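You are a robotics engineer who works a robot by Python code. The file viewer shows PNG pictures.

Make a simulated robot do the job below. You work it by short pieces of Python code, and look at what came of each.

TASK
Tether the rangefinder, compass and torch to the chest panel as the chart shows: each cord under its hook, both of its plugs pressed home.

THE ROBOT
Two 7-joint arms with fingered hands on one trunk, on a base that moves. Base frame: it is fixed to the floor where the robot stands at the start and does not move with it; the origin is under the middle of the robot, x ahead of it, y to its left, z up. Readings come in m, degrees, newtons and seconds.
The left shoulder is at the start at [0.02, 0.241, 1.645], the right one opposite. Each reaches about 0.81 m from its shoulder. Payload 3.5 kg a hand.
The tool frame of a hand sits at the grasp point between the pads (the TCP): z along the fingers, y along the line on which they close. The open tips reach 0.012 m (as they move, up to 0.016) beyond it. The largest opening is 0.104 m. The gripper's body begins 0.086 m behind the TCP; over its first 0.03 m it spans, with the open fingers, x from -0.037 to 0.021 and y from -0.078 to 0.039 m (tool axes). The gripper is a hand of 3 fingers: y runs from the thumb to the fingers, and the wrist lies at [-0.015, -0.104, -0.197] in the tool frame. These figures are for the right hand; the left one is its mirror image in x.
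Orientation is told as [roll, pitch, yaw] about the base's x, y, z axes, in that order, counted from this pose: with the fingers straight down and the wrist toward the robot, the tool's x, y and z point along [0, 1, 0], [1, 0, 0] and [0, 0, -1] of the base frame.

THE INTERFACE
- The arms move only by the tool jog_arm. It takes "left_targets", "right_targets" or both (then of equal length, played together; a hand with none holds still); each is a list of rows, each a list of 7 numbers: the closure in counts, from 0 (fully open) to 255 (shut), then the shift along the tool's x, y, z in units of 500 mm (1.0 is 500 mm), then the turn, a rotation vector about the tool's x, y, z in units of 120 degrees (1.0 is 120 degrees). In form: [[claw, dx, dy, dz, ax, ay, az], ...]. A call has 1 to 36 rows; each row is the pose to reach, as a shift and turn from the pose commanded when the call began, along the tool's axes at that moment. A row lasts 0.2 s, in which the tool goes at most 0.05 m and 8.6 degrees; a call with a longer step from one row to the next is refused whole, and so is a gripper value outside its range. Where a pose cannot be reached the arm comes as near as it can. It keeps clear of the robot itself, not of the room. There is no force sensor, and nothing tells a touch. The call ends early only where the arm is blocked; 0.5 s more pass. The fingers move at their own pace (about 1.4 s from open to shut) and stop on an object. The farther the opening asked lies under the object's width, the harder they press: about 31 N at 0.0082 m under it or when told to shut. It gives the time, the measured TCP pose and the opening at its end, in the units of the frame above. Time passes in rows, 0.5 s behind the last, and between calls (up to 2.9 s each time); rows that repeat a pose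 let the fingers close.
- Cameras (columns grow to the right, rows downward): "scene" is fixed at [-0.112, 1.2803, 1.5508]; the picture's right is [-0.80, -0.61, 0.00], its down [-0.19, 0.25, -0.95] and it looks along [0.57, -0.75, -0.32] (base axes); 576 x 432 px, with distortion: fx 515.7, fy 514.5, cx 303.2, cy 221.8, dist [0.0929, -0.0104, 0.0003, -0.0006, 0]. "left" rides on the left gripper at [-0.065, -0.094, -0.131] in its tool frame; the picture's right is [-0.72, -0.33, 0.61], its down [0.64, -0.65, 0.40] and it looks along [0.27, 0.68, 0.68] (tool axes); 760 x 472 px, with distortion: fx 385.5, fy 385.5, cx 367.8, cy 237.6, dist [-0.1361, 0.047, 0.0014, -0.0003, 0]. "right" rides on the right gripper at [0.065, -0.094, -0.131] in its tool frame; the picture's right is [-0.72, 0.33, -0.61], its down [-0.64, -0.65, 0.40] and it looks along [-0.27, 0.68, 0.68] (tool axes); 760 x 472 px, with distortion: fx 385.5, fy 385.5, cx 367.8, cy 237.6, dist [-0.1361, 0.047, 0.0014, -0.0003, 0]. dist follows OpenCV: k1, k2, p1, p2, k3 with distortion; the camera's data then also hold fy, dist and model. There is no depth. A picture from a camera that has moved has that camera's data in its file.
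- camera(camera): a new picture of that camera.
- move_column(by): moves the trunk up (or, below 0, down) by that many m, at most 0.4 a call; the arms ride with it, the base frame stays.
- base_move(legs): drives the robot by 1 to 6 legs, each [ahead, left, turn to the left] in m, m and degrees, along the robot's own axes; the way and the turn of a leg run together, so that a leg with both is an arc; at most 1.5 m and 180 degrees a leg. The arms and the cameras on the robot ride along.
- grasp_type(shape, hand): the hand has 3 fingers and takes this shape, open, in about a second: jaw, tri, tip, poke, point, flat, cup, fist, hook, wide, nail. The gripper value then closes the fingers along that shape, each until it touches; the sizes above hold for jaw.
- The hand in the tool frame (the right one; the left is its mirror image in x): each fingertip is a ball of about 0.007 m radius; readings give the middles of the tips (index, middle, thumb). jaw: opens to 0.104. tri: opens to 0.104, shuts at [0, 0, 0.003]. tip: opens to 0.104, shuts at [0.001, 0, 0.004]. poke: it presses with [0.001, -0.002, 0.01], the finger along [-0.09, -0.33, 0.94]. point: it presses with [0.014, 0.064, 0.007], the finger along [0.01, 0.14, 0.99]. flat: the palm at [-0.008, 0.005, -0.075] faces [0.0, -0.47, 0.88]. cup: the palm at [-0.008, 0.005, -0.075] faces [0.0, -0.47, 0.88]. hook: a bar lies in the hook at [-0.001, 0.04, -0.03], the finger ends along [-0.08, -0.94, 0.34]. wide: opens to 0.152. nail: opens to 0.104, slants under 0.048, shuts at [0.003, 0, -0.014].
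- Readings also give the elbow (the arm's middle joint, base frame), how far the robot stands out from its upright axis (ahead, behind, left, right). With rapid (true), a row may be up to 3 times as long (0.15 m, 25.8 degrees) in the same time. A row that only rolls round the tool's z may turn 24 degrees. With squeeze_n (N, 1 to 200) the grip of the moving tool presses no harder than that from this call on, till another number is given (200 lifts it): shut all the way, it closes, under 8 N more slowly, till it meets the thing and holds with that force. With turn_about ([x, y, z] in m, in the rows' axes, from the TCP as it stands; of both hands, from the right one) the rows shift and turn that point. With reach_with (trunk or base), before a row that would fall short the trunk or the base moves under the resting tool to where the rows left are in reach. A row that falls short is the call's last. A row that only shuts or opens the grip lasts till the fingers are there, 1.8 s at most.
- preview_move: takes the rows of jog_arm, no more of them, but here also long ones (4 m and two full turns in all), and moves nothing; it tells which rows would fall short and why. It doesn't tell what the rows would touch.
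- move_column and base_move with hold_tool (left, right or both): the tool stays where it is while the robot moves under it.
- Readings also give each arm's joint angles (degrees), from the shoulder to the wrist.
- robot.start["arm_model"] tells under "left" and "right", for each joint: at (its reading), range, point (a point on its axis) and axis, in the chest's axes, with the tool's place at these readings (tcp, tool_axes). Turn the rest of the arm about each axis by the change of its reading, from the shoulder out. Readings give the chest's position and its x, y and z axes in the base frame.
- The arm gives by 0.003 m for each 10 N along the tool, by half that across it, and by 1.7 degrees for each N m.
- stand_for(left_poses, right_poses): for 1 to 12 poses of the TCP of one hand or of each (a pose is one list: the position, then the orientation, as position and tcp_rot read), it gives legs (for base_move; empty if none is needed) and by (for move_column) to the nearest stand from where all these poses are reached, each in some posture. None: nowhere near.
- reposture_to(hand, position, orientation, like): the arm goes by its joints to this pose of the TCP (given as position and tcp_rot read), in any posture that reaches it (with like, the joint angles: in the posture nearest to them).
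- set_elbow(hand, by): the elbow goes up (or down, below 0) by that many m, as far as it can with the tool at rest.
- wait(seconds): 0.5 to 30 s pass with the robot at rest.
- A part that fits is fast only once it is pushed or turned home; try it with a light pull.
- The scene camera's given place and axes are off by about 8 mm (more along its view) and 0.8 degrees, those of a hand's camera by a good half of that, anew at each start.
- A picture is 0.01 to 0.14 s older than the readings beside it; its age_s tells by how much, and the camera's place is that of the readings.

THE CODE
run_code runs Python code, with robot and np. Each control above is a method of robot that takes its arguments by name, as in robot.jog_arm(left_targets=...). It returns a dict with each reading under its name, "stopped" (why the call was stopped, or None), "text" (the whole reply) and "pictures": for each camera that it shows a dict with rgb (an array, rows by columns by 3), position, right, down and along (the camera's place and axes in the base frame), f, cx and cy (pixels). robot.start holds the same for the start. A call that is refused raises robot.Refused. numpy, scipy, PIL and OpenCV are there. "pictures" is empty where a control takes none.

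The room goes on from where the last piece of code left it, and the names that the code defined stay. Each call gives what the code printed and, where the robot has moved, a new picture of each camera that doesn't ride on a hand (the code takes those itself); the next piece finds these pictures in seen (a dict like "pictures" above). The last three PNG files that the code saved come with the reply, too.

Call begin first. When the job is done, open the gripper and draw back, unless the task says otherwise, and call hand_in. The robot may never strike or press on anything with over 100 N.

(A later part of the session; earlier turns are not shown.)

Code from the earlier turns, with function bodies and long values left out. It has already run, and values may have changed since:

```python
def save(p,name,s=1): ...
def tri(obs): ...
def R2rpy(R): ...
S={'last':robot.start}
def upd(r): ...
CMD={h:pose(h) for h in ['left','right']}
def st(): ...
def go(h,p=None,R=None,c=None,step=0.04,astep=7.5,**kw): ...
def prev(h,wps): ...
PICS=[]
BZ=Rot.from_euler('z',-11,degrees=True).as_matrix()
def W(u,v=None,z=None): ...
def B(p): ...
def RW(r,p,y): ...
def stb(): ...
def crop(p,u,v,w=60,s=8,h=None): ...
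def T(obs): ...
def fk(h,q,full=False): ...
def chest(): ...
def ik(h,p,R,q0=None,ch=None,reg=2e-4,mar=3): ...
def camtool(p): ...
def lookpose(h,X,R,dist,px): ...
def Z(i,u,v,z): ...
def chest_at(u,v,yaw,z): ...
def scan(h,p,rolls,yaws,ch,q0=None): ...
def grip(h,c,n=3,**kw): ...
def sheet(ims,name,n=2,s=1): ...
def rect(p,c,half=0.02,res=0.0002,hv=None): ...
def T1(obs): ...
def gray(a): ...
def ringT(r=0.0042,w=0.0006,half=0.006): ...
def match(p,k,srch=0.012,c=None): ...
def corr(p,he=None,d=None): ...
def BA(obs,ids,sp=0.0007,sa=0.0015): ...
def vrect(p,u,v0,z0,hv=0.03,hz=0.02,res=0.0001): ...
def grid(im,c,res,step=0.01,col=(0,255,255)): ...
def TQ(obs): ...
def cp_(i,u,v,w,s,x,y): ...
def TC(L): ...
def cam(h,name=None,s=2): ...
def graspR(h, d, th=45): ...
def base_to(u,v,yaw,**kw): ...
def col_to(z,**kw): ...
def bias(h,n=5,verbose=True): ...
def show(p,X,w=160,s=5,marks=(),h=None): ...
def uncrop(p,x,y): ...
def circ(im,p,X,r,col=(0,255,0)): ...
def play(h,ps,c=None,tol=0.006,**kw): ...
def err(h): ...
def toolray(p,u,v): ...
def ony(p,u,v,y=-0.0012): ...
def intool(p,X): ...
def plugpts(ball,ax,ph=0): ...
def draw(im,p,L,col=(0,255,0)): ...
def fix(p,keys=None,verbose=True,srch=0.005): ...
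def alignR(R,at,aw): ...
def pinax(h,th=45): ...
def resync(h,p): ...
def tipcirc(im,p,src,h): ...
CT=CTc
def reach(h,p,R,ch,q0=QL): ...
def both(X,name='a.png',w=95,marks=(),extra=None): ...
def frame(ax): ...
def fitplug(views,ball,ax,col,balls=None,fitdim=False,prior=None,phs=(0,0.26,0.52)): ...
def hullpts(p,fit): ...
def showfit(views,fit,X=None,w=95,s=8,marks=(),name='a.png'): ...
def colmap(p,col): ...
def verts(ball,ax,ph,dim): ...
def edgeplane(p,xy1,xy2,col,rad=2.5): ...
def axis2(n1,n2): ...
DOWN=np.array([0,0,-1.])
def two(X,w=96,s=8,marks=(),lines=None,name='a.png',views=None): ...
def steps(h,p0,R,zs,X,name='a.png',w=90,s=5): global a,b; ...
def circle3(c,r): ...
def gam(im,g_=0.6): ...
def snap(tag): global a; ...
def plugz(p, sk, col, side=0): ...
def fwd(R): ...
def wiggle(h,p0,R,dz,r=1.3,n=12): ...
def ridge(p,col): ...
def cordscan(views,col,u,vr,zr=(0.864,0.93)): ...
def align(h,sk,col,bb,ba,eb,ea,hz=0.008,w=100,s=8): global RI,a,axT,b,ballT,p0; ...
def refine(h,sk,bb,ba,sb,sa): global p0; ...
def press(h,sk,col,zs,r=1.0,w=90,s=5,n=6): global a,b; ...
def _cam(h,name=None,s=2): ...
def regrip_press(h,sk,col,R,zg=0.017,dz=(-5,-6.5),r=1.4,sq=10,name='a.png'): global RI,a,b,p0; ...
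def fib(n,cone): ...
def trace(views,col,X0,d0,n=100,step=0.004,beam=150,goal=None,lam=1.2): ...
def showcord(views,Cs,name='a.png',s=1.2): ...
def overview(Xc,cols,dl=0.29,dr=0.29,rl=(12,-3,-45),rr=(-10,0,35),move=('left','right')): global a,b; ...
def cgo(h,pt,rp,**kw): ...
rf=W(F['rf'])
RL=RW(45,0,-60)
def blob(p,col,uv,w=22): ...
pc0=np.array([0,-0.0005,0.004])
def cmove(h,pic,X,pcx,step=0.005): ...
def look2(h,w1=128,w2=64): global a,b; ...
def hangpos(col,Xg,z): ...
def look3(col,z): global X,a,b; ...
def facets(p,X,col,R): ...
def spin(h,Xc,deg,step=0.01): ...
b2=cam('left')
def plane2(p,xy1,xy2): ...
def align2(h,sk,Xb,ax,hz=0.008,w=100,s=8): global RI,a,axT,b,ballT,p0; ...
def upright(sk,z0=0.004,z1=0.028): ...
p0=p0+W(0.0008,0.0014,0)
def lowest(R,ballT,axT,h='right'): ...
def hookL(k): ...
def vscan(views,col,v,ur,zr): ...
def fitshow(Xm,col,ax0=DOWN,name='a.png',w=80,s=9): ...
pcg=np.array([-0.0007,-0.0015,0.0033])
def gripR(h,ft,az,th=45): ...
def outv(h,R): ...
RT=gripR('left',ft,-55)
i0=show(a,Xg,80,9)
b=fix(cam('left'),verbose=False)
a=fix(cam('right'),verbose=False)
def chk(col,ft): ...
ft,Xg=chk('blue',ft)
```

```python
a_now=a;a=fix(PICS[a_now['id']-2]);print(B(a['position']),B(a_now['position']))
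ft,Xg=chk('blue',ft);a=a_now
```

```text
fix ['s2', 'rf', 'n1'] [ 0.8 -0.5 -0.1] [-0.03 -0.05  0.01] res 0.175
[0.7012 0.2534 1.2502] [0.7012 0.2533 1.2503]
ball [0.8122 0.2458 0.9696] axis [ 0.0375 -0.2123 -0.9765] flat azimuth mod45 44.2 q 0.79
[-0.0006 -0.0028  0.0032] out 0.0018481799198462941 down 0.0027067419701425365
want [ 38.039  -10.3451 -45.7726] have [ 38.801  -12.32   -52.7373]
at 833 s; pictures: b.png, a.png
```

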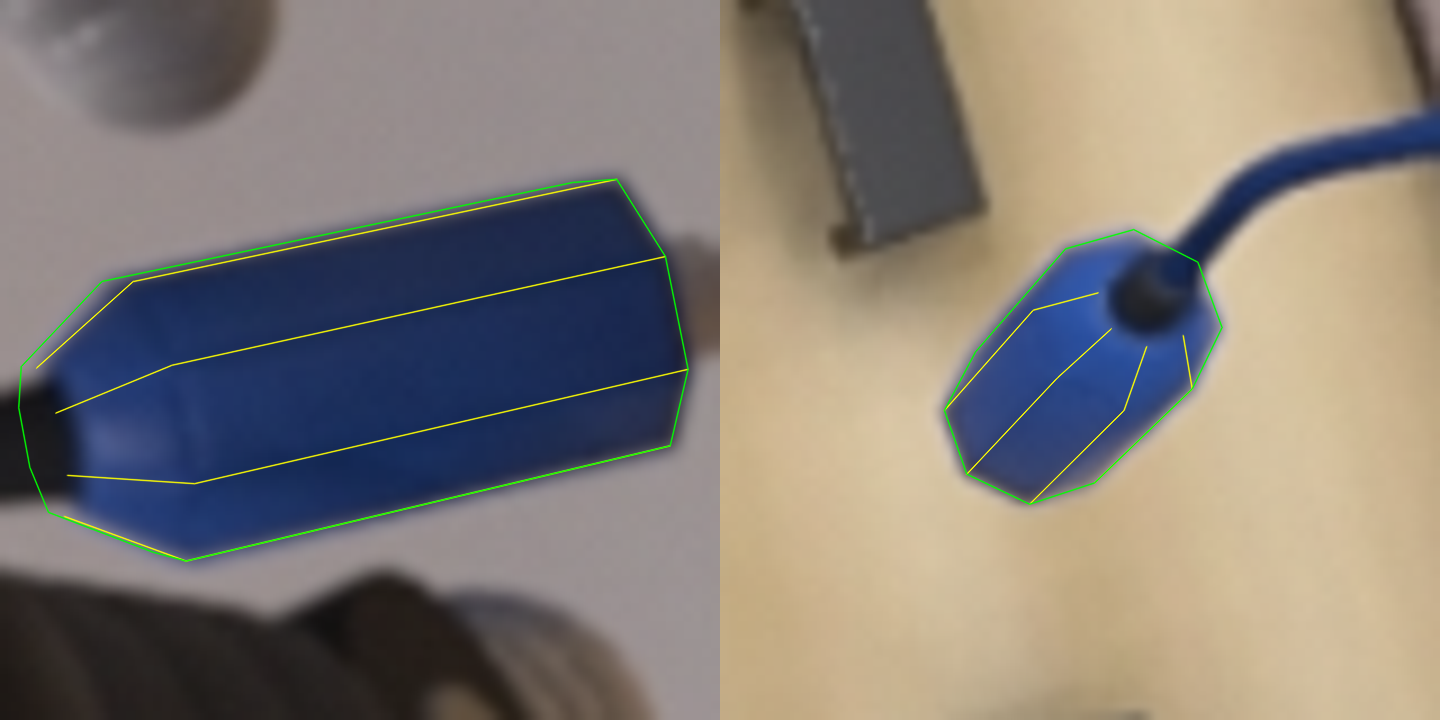

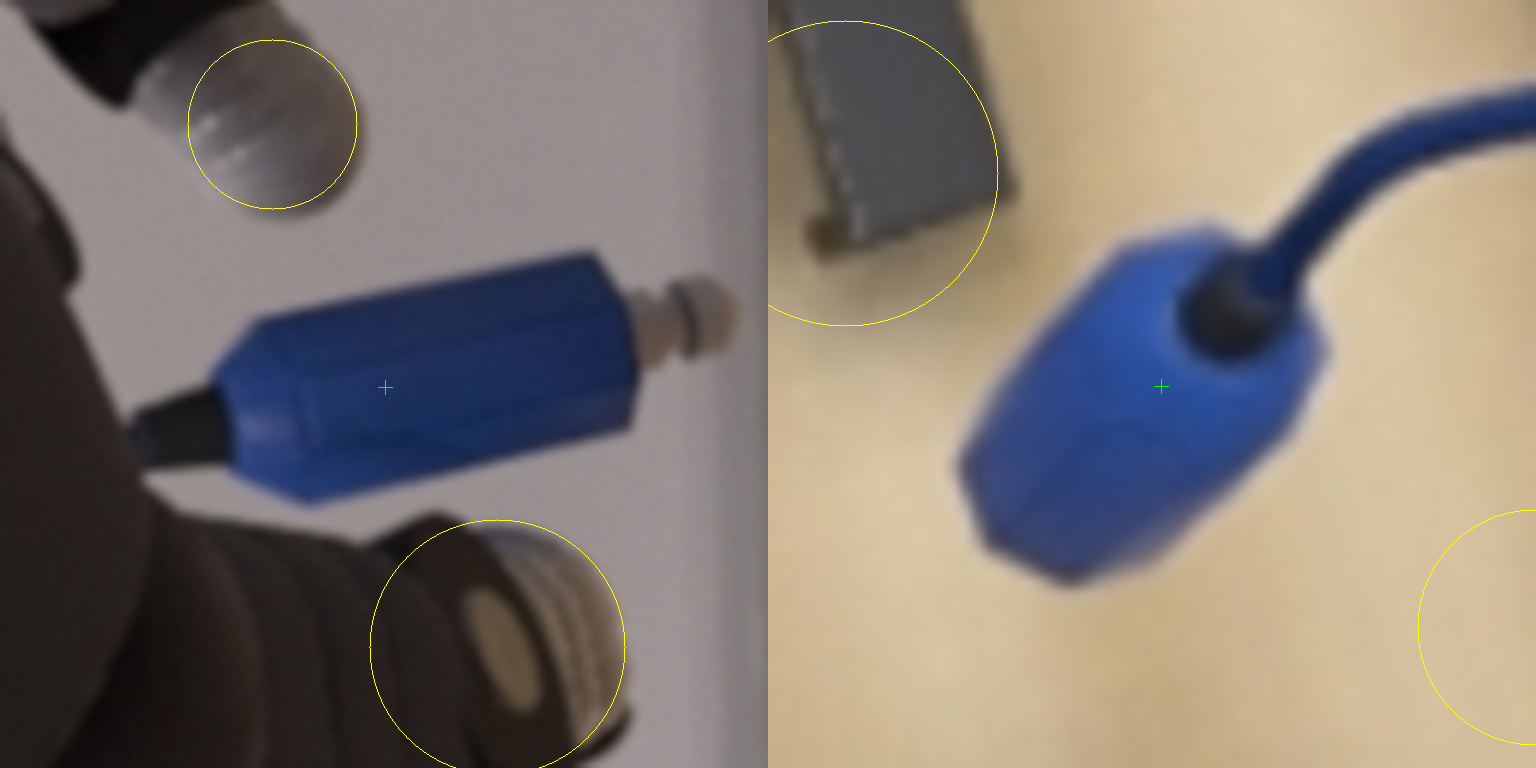

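```python
resync('left',b);RT=gripR('left',ft,-48);pcg=np.array([-0.0009,-0.001,0.0031])
go('left',Xg-RT@pcg,RT,step=0.003,astep=3)
grip('left',212,3)
grip('left',255,6,squeeze_n=4)
b=fix(cam('left'),verbose=False);a=fix(cam('right'),verbose=False)
ib=show(b,Xg,128,6,[Xg]);ia=show(a,Xg,64,12,[Xg]);tipcirc(ia,a,b,'left');tipcirc(ib,b,b,'left');save(np.hstack([ib,ia]),'a.png')
```

```text
left gap 0.0157 [[0.0005, 0.0159, 0.0038], [0.0089, -0.0023, -0.0468], [-0.0004, -0.016, 0.003]]
left gap 0.0085 [[-0.0012, 0.0119, 0.0045], [0.0091, -0.0037, -0.0545], [0.0002, -0.0124, 0.0028]]
at 837 s; pictures: scene, a.png
```

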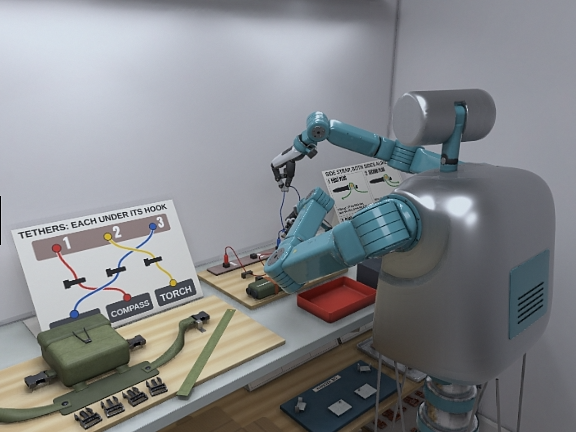

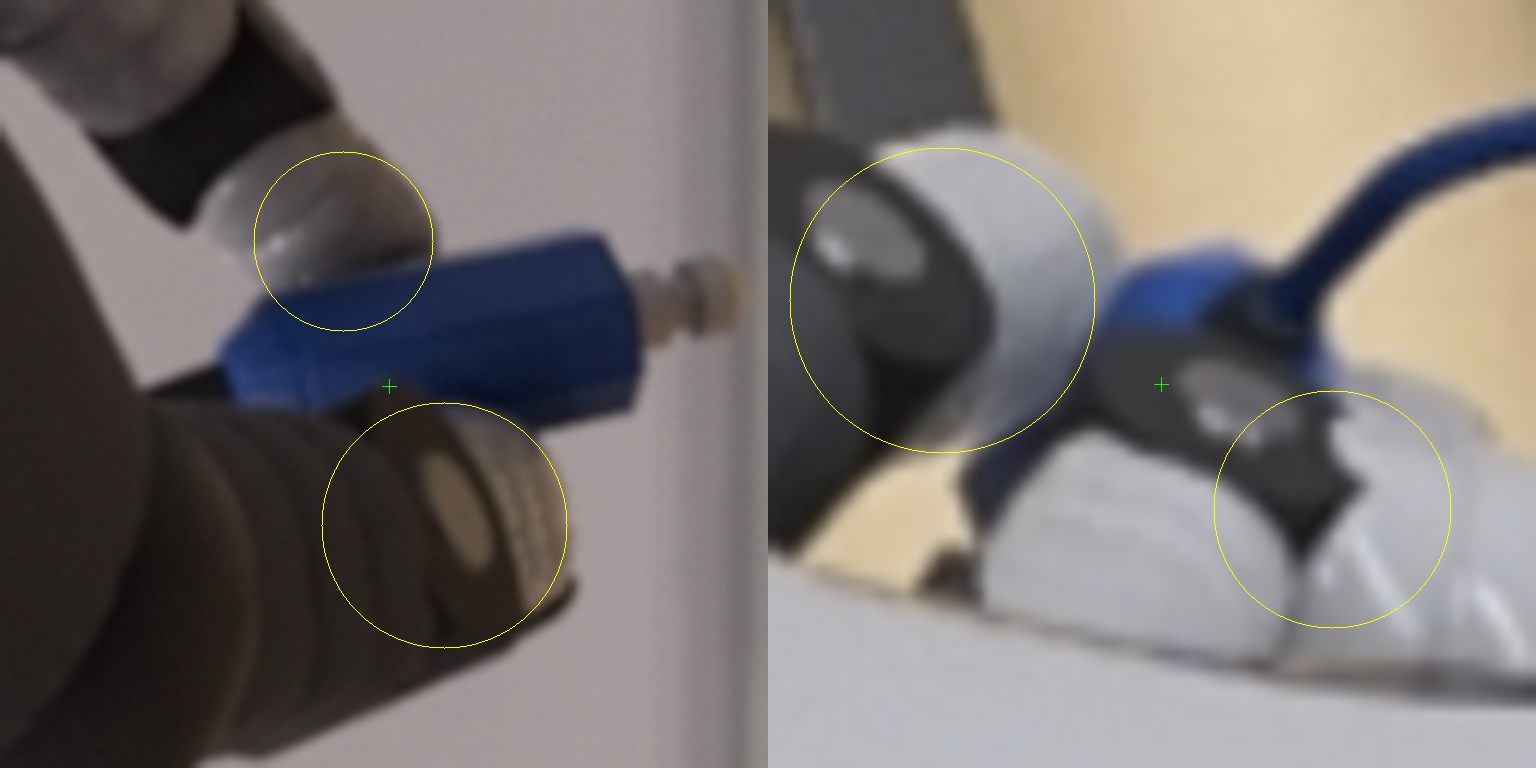

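```python
bg=b2;b0=cam('left')
grip('left',255,3,squeeze_n=8)
r_=upd(robot.wait(seconds=10));print(r_['left_finger_gap'],r_['left_fingertips']);b3=cam('left')
sheet([crop(p,392,312,128,4)[0] for p in (bg,b0,b3)],'a.png',3)
```

```text
left gap 0.0061 [[-0.0011, 0.011, 0.0034], [0.0089, -0.0036, -0.0577], [0.0002, -0.0124, 0.0028]]
0.0072 [[-0.0011, 0.011, 0.0034], [0.0089, -0.0036, -0.0577], [0.0002, -0.0124, 0.0028]]
at 847 s; pictures: scene, a.png
```

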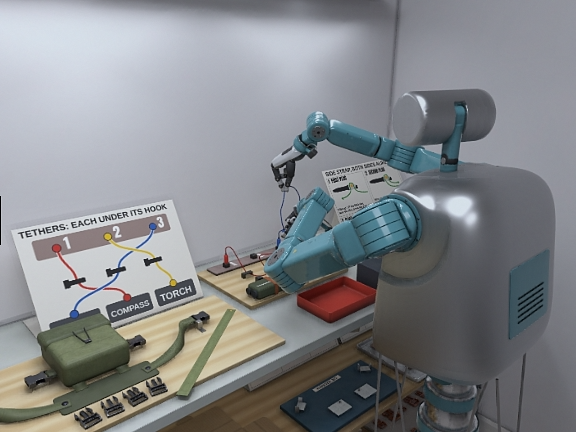

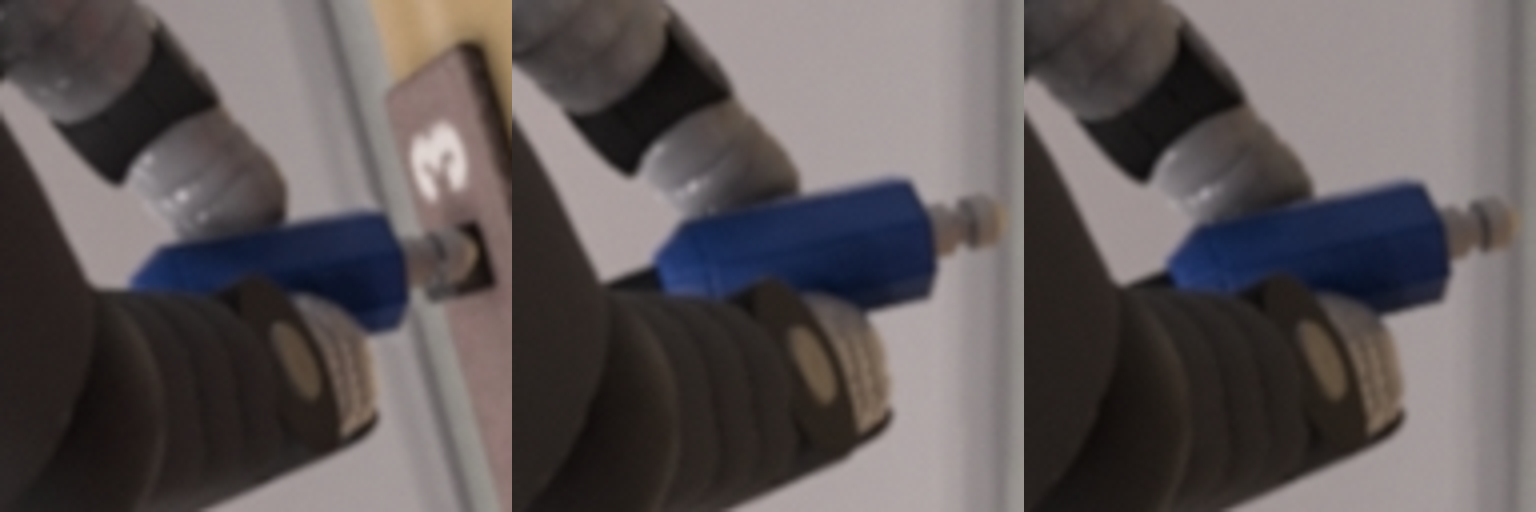

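```python
print(list(b3.keys()))
ids=[p['id'] for p in PICS if 'tcp' in p and np.linalg.norm(B(p['tcp'][0])-[0.7045,0.179,1.0105])<0.005];print(ids,bg['id'])
sheet([crop(PICS[i],400,312,110,3)[0] for i in ids]+[crop(b3,400,312,110,3)[0]],'a.png',5)
```

```text
['position', 'right', 'down', 'along', 'f', 'cx', 'cy', 'fy', 'dist', 'model', 'age_s', 'rgb', 'hand', 'id', 'tcp', 'raw']
[260, 262, 264] 287
at 847 s; pictures: a.png
```

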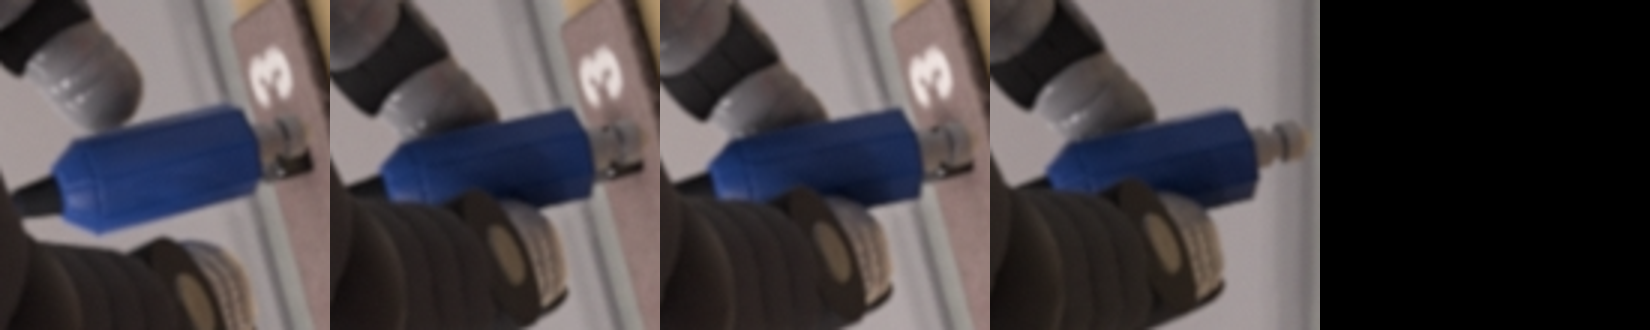

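```python
grip('left',210,4,squeeze_n=4)
go('left',CMD['left'][0]-outv('left',RT)*0.0011,RT,step=0.002);upd(robot.wait(seconds=1))
b0=cam('left')
grip('left',255,6,squeeze_n=4);grip('left',255,3,squeeze_n=8)
r_=upd(robot.wait(seconds=6));print(r_['left_finger_gap'],r_['left_fingertips']);b4=cam('left')
sheet([crop(p,400,312,110,3)[0] for p in (PICS[264],b3,b0,b4,bg)],'a.png',5)
```

```text
left gap 0.0195 [[-0.0008, 0.0158, 0.0033], [0.0089, -0.0038, -0.0488], [-0.0002, -0.017, 0.0018]]
left gap 0.0073 [[-0.0012, 0.0101, 0.0043], [0.009, -0.0031, -0.0541], [0.0, -0.0136, 0.0035]]
left gap 0.0054 [[-0.0012, 0.0101, 0.0043], [0.0093, -0.0018, -0.0588], [-0.0002, -0.0132, 0.0031]]
0.0053 [[-0.0012, 0.0101, 0.0043], [0.0093, -0.0018, -0.0588], [-0.0002, -0.0132, 0.0031]]
at 859 s; pictures: scene, a.png
```

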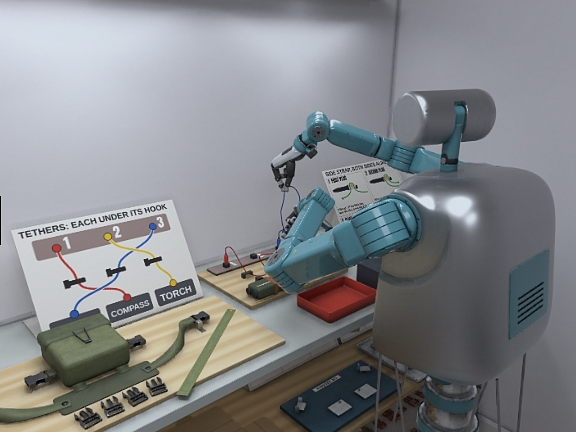

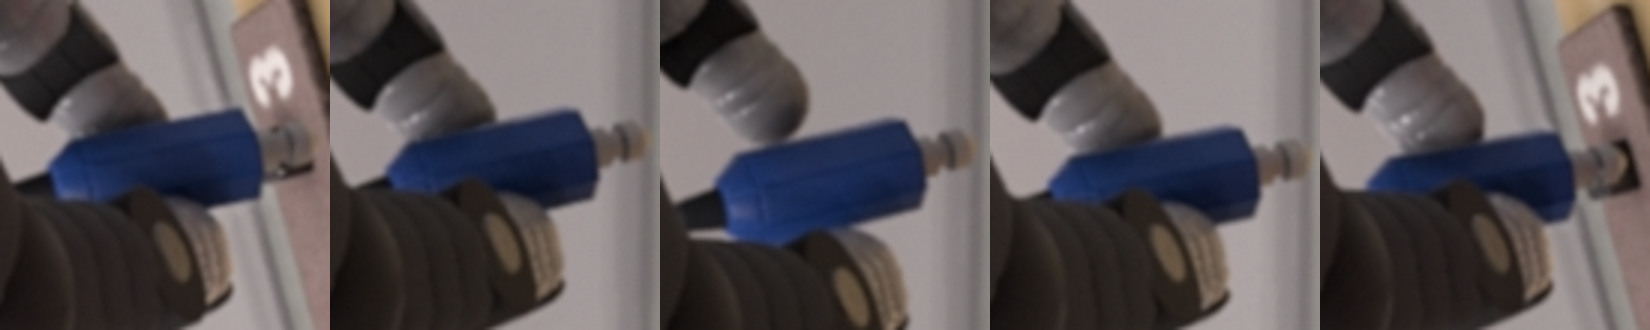

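```python
go('left',W(0.795,0.29,1.01),RL,step=0.008,astep=4)
cgo('right',(0.85,0.225,1.09),(-10,0,35),step=0.008)
grip('right',170,4)
go('right',W(0.85,0.20,1.15),RW(-10,0,35),step=0.015)
go('left',rf+[0,0,0.095]-RL@pc0,RL,step=0.008)
for rp,dist,px in [((-22,-18,53),0.26,(210,150)),((-30,-18,70),0.25,(210,150)),((-35,-15,80),0.25,(210,150)),((-35,-15,90),0.24,(230,120))]:
    R=RW(*rp);p=lookpose('right',rf,R,dist,px);q,e1,e2,pts=ik('right',p,R);c=p+R@CT['right'][0]
    print(rp,B(p).round(3),'cam',B(c).round(3),'wrist',B(pts[5]).round(3),round(e1,4),q.round(0))
b=fix(cam('left'));a=fix(cam('right'));save(np.hstack([b['rgb'],a['rgb']]),'a.png');print(S['last']['left_finger_gap'])
```

```text
right gap 0.0346 [[-0.0007, 0.0241, 0.0038], [-0.0077, -0.0039, -0.0471], [0.0004, -0.0254, 0.0034]]
(-22, -18, 53) [0.755 0.27  0.979] cam [0.596 0.242 1.04 ] wrist [0.612 0.18  1.126] 0.0 [ 71.  23. -76. 104.  22. -60.  31.]
(-30, -18, 70) [0.781 0.284 0.983] cam [0.628 0.22  1.029] wrist [0.648 0.168 1.12 ] 0.0 [ 73.  23. -76.  97.  31. -44.  10.]
(-35, -15, 80) [0.791 0.295 0.992] cam [0.646 0.212 1.034] wrist [0.667 0.17  1.13 ] 0.0 [ 78.  22. -79.  92.  42. -38.  -4.]
(-35, -15, 90) [0.821 0.299 0.974] cam [0.693 0.192 1.015] wrist [0.721 0.154 1.111] 0.0 [ 75.  18. -75.  76.  72. -31. -43.]
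fix ['rf', 'cc', 'btn'] [-1.  -0.8 -1. ] [-0.04  0.02  0.02] res 0.1
fix ['s2', 'to', 'n1', 'n2', 'n3'] [0.1 0.4 0.1] [ 0.04 -0.02 -0.02] res 0.175
0.0053
at 869 s; pictures: scene, a.png
```

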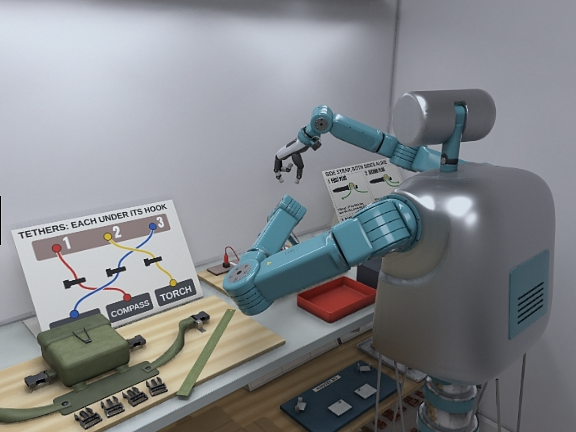

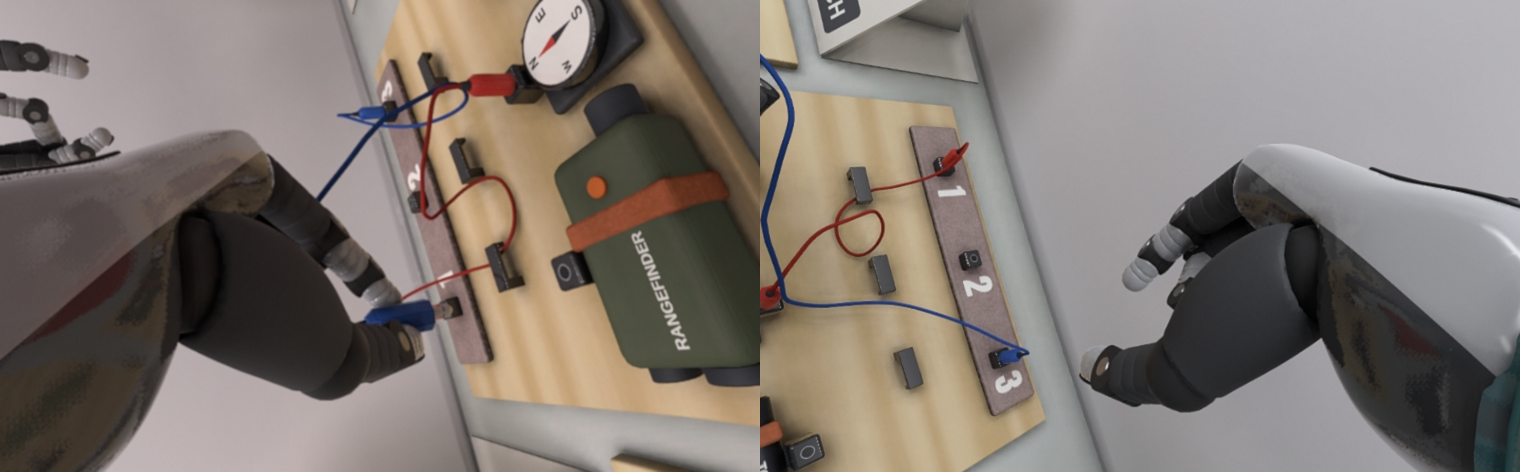

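```python
Ro=RW(-25,-18,62);pv=lookpose('right',rf,Ro,0.305,(215,140));print(B(pv),B(pv+Ro@CT['right'][0]))
go('right',pv+[0,0,0.05],Ro,step=0.02,c=200);go('right',pv,Ro,step=0.02)
go('left',rf+[0,0,0.045]-RL@pc0,RL,step=0.008);upd(robot.wait(seconds=0.5))
b=fix(cam('left'));a=fix(cam('right'));stb()
save(np.hstack([b['rgb'],a['rgb']]),'b.png')
two(rf+[0,0,0.028],w=128,s=6,marks=[rf])
```

```text
[0.7458 0.2377 1.    ] [0.5901 0.1891 1.056 ]
fix ['rf', 'n2', 'cc', 'btn'] [-1.  -0.6  0.1] [-0.04 -0.02 -0.  ] res 0.15
fix ['rf', 'n1', 'n2', 'cc', 'btn'] [-0.1  1.  -0.4] [ 0.04 -0.04  0.1 ] res 0.35
left B [0.7542 0.393  0.9519] [ 44.9   0.3 -60. ] gap 0.0053 tip q [51.9, 36.9, -56.3, 114.7, 19.8, -65.5, -11.8] elb [0.435 0.645 1.039]
right B [0.7456 0.2367 1.001 ] [-25.3 -18.2  62.5] gap 0.0199 tip q [76.2, 32.6, -78.2, 111.1, 30.4, -51.8, 24.0] elb [ 0.522 -0.134  1.122]
t 874.9 base [0.1964 0.2346] 1.8 chest [0.2377 0.2353 1.214 ] [0.9801, -0.157, -0.1216] [-0.307, 0.447] [0.582, 0.24, 0.475, 0.443]
at 875 s; pictures: scene, b.png, a.png
```

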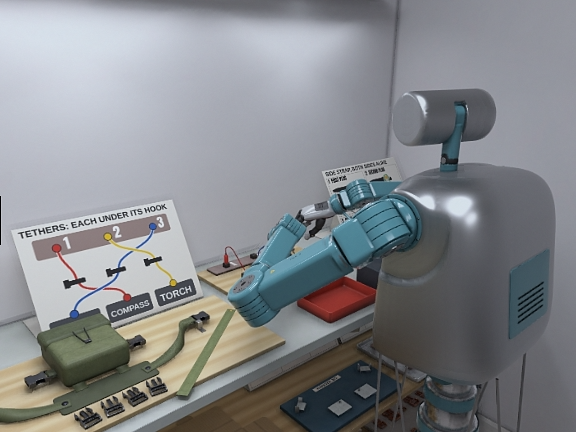

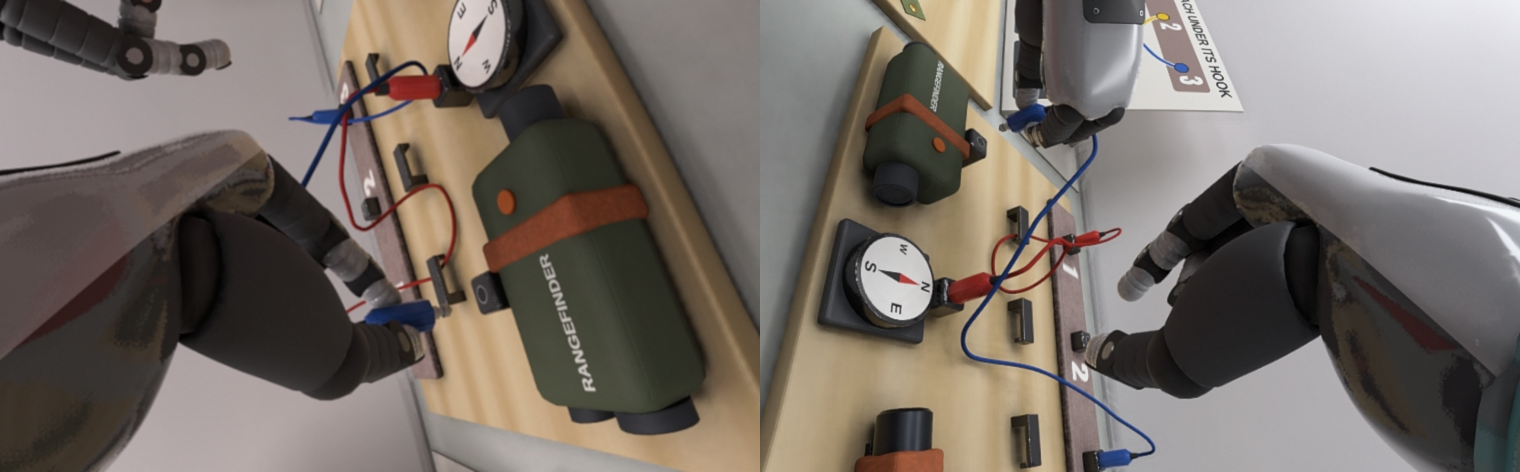

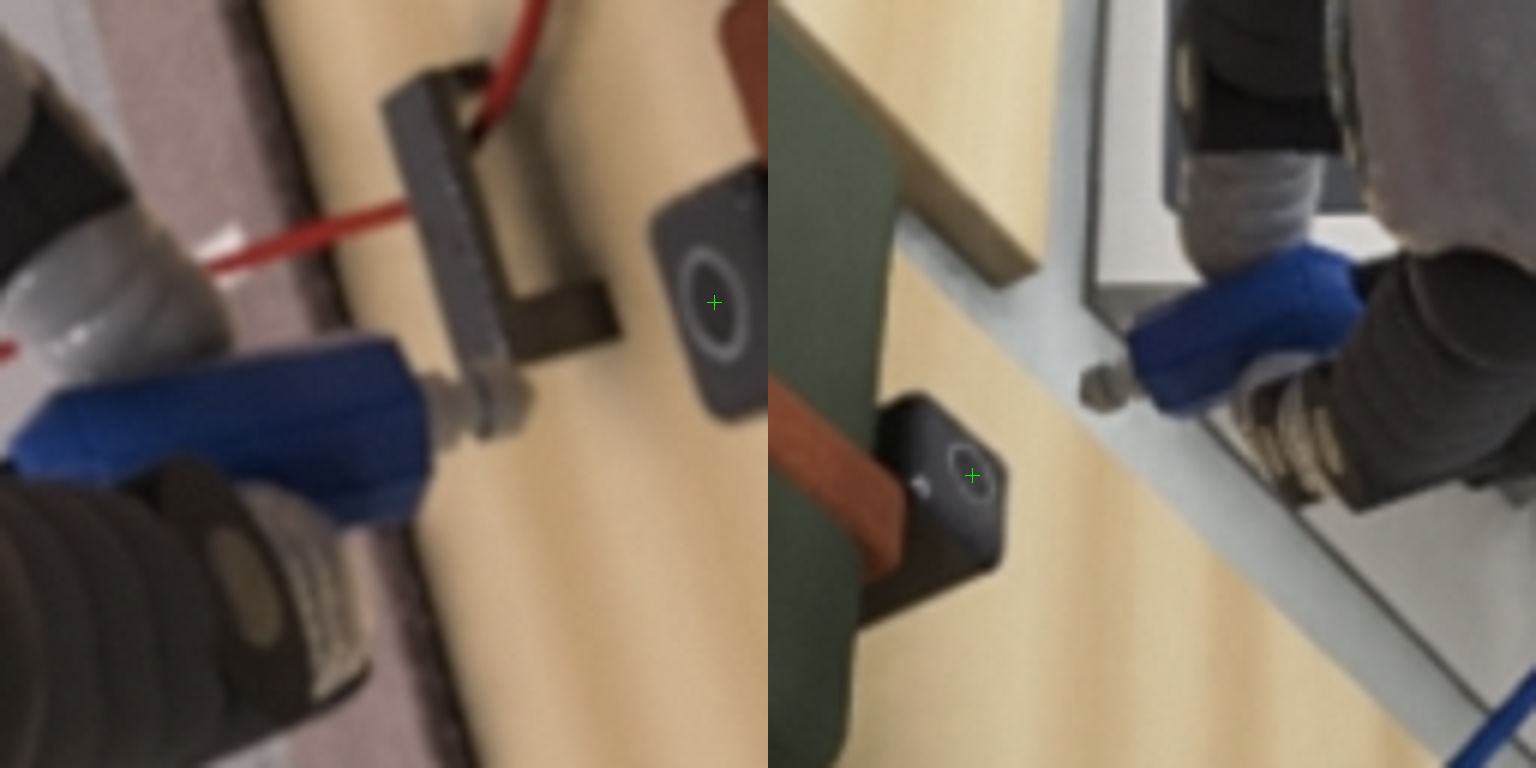

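```python
Xb,e=tri([uncrop(b,495,398),uncrop(a,1106-768,388)]);print(e)
n1=edgeplane(b,(80,389),(370,340),'blue');n2=edgeplane(a,(1137-768,320),(1290-768,250),'blue');ax=axis2(n1,n2);print(B(ax))
ft=fitplug([b,a],Xb,ax,'blue',balls=[np.array(uncrop(b,495,398)[1:]),np.array(uncrop(a,1106-768,388)[1:])]);print(B(ft[1]),B(ft[0]-Xb)*1000,ft[4])
ax=(ax+ft[1])/2;ax/=np.linalg.norm(ax)
align2('left',rf,Xb,ax)
```

```text
[0.0002 0.0002]
[ 0.0183  0.0566 -0.9982]
[-0.0082  0.0541 -0.9985] [0.66   0.4676 0.9282] 0.6210914907323216
off [-0.8978  2.8268 20.7901] axis [ 0.005   0.0554 -0.9985] [-0.0166 -0.0034  0.0225] [-0.6823 -0.041   0.7299]
cam at seat [0.6009 0.4009 0.9708] [ 43.0677  -2.3497 -59.9689]
fix ['rf', 'n2', 'cc', 'btn'] [-0.4  0.9 -1.1] [-0.01 -0.03  0.01] res 0.125
fix ['rf', 'n1', 'n2', 'cc', 'btn'] [-0.2  0.8 -0.3] [ 0.05 -0.03  0.08] res 0.4
at 876 s; pictures: scene, a.png
```

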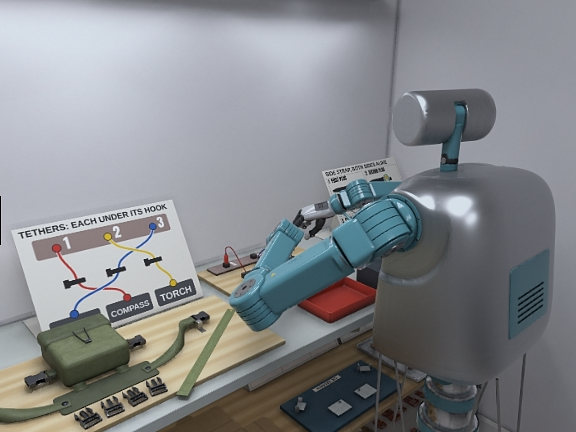

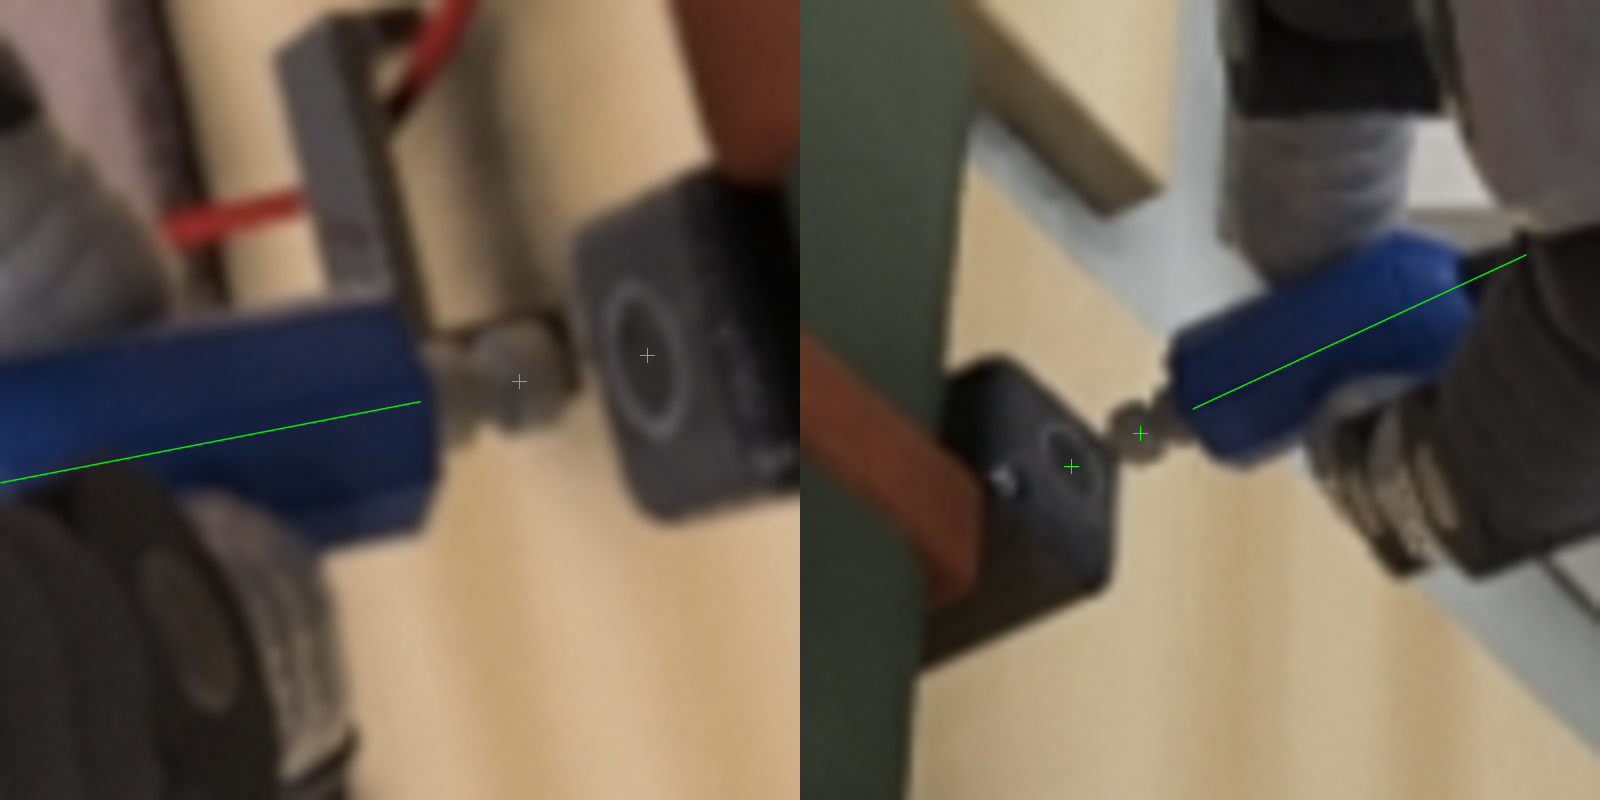

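```python
refine('left',rf,(521,377),(1139-800,432),(645,360),(1072-800,463))
go('left',p0+[0,0,0.005],RI,step=0.002);grip('left',255,2,squeeze_n=10)
press('left',rf,'blue',[-2,-6,-9])
two(rf+[0,0,0.015],w=100,s=8,marks=[rf],lines=upright(rf,0.004,0.028),name='b.png')
```

```text
[-0.2609 -0.3923  7.8742] [0.0001 0.0001] [0. 0.]
left gap 0.0054 [[-0.0012, 0.0101, 0.0043], [0.0093, -0.0018, -0.0588], [-0.0002, -0.0132, 0.0031]]
-2 [-0.8  0.8  0.9] 0.0055 gapL 7.7 gapR 6.8
-6 [-0.   0.8  1.1] 0.0053 gapL 4.3 gapR 4.0
-9 [-0.5 -0.6  3.1] 0.0041 gapL 4.1 gapR 3.5
at 883 s; pictures: scene, a.png, b.png
```

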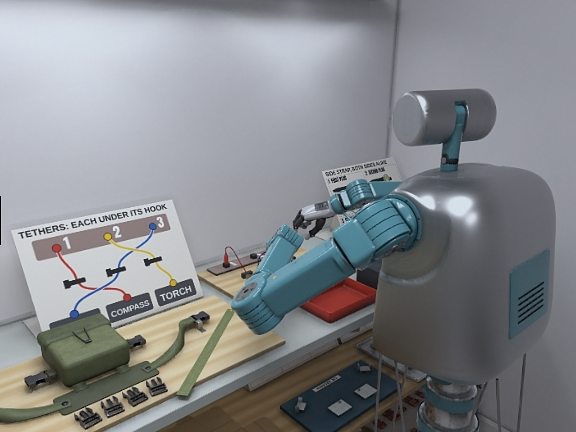

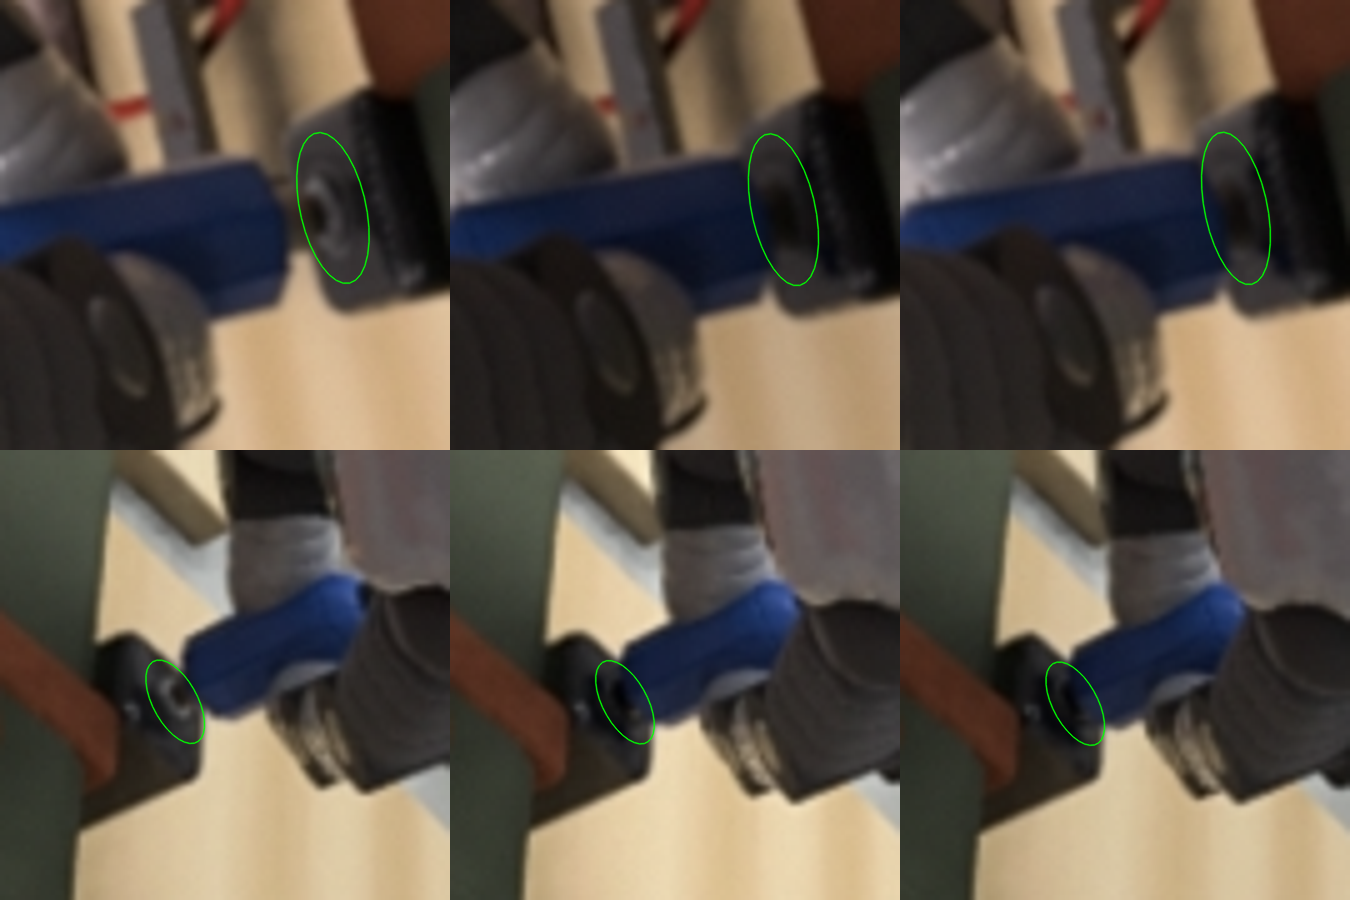

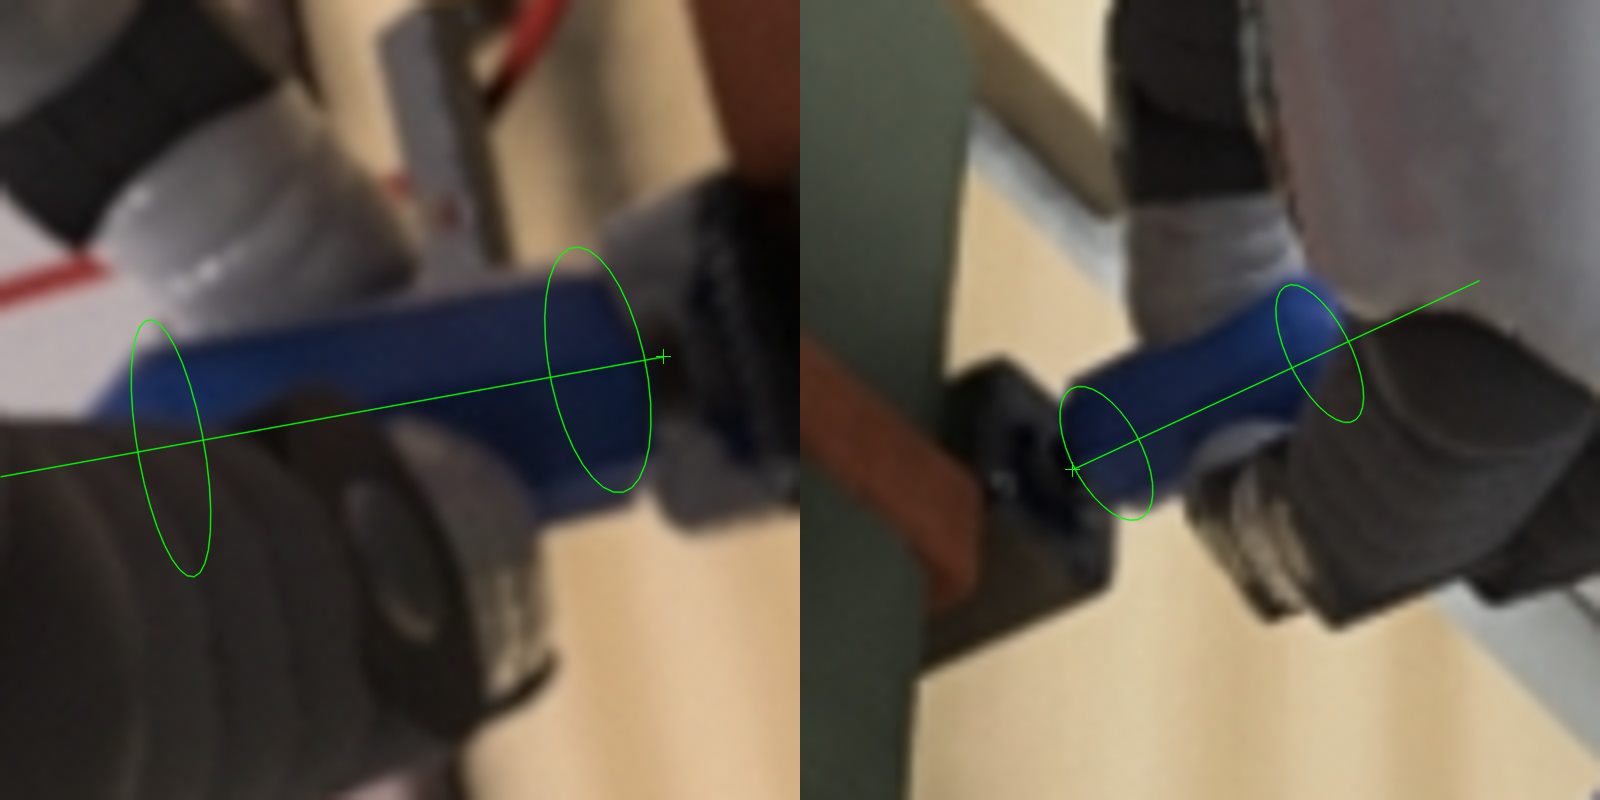

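```python
press('left',rf,'blue',[-10.5,-12,-13.5],r=1.4,n=12)
two(rf+[0,0,0.015],w=100,s=8,marks=[rf],lines=upright(rf,0.0,0.024),name='b.png')
```

```text
-10.5 [-0.9 -0.1  1.6] 0.0034 gapL 2.6 gapR 2.4
-12 [0.2 0.  3. ] 0.0039 gapL 0.6 gapR 0.2
-13.5 [ 0.3 -0.2  2.2] 0.0055 gapL -0.3 gapR -2.0
at 893 s; pictures: scene, a.png, b.png
```

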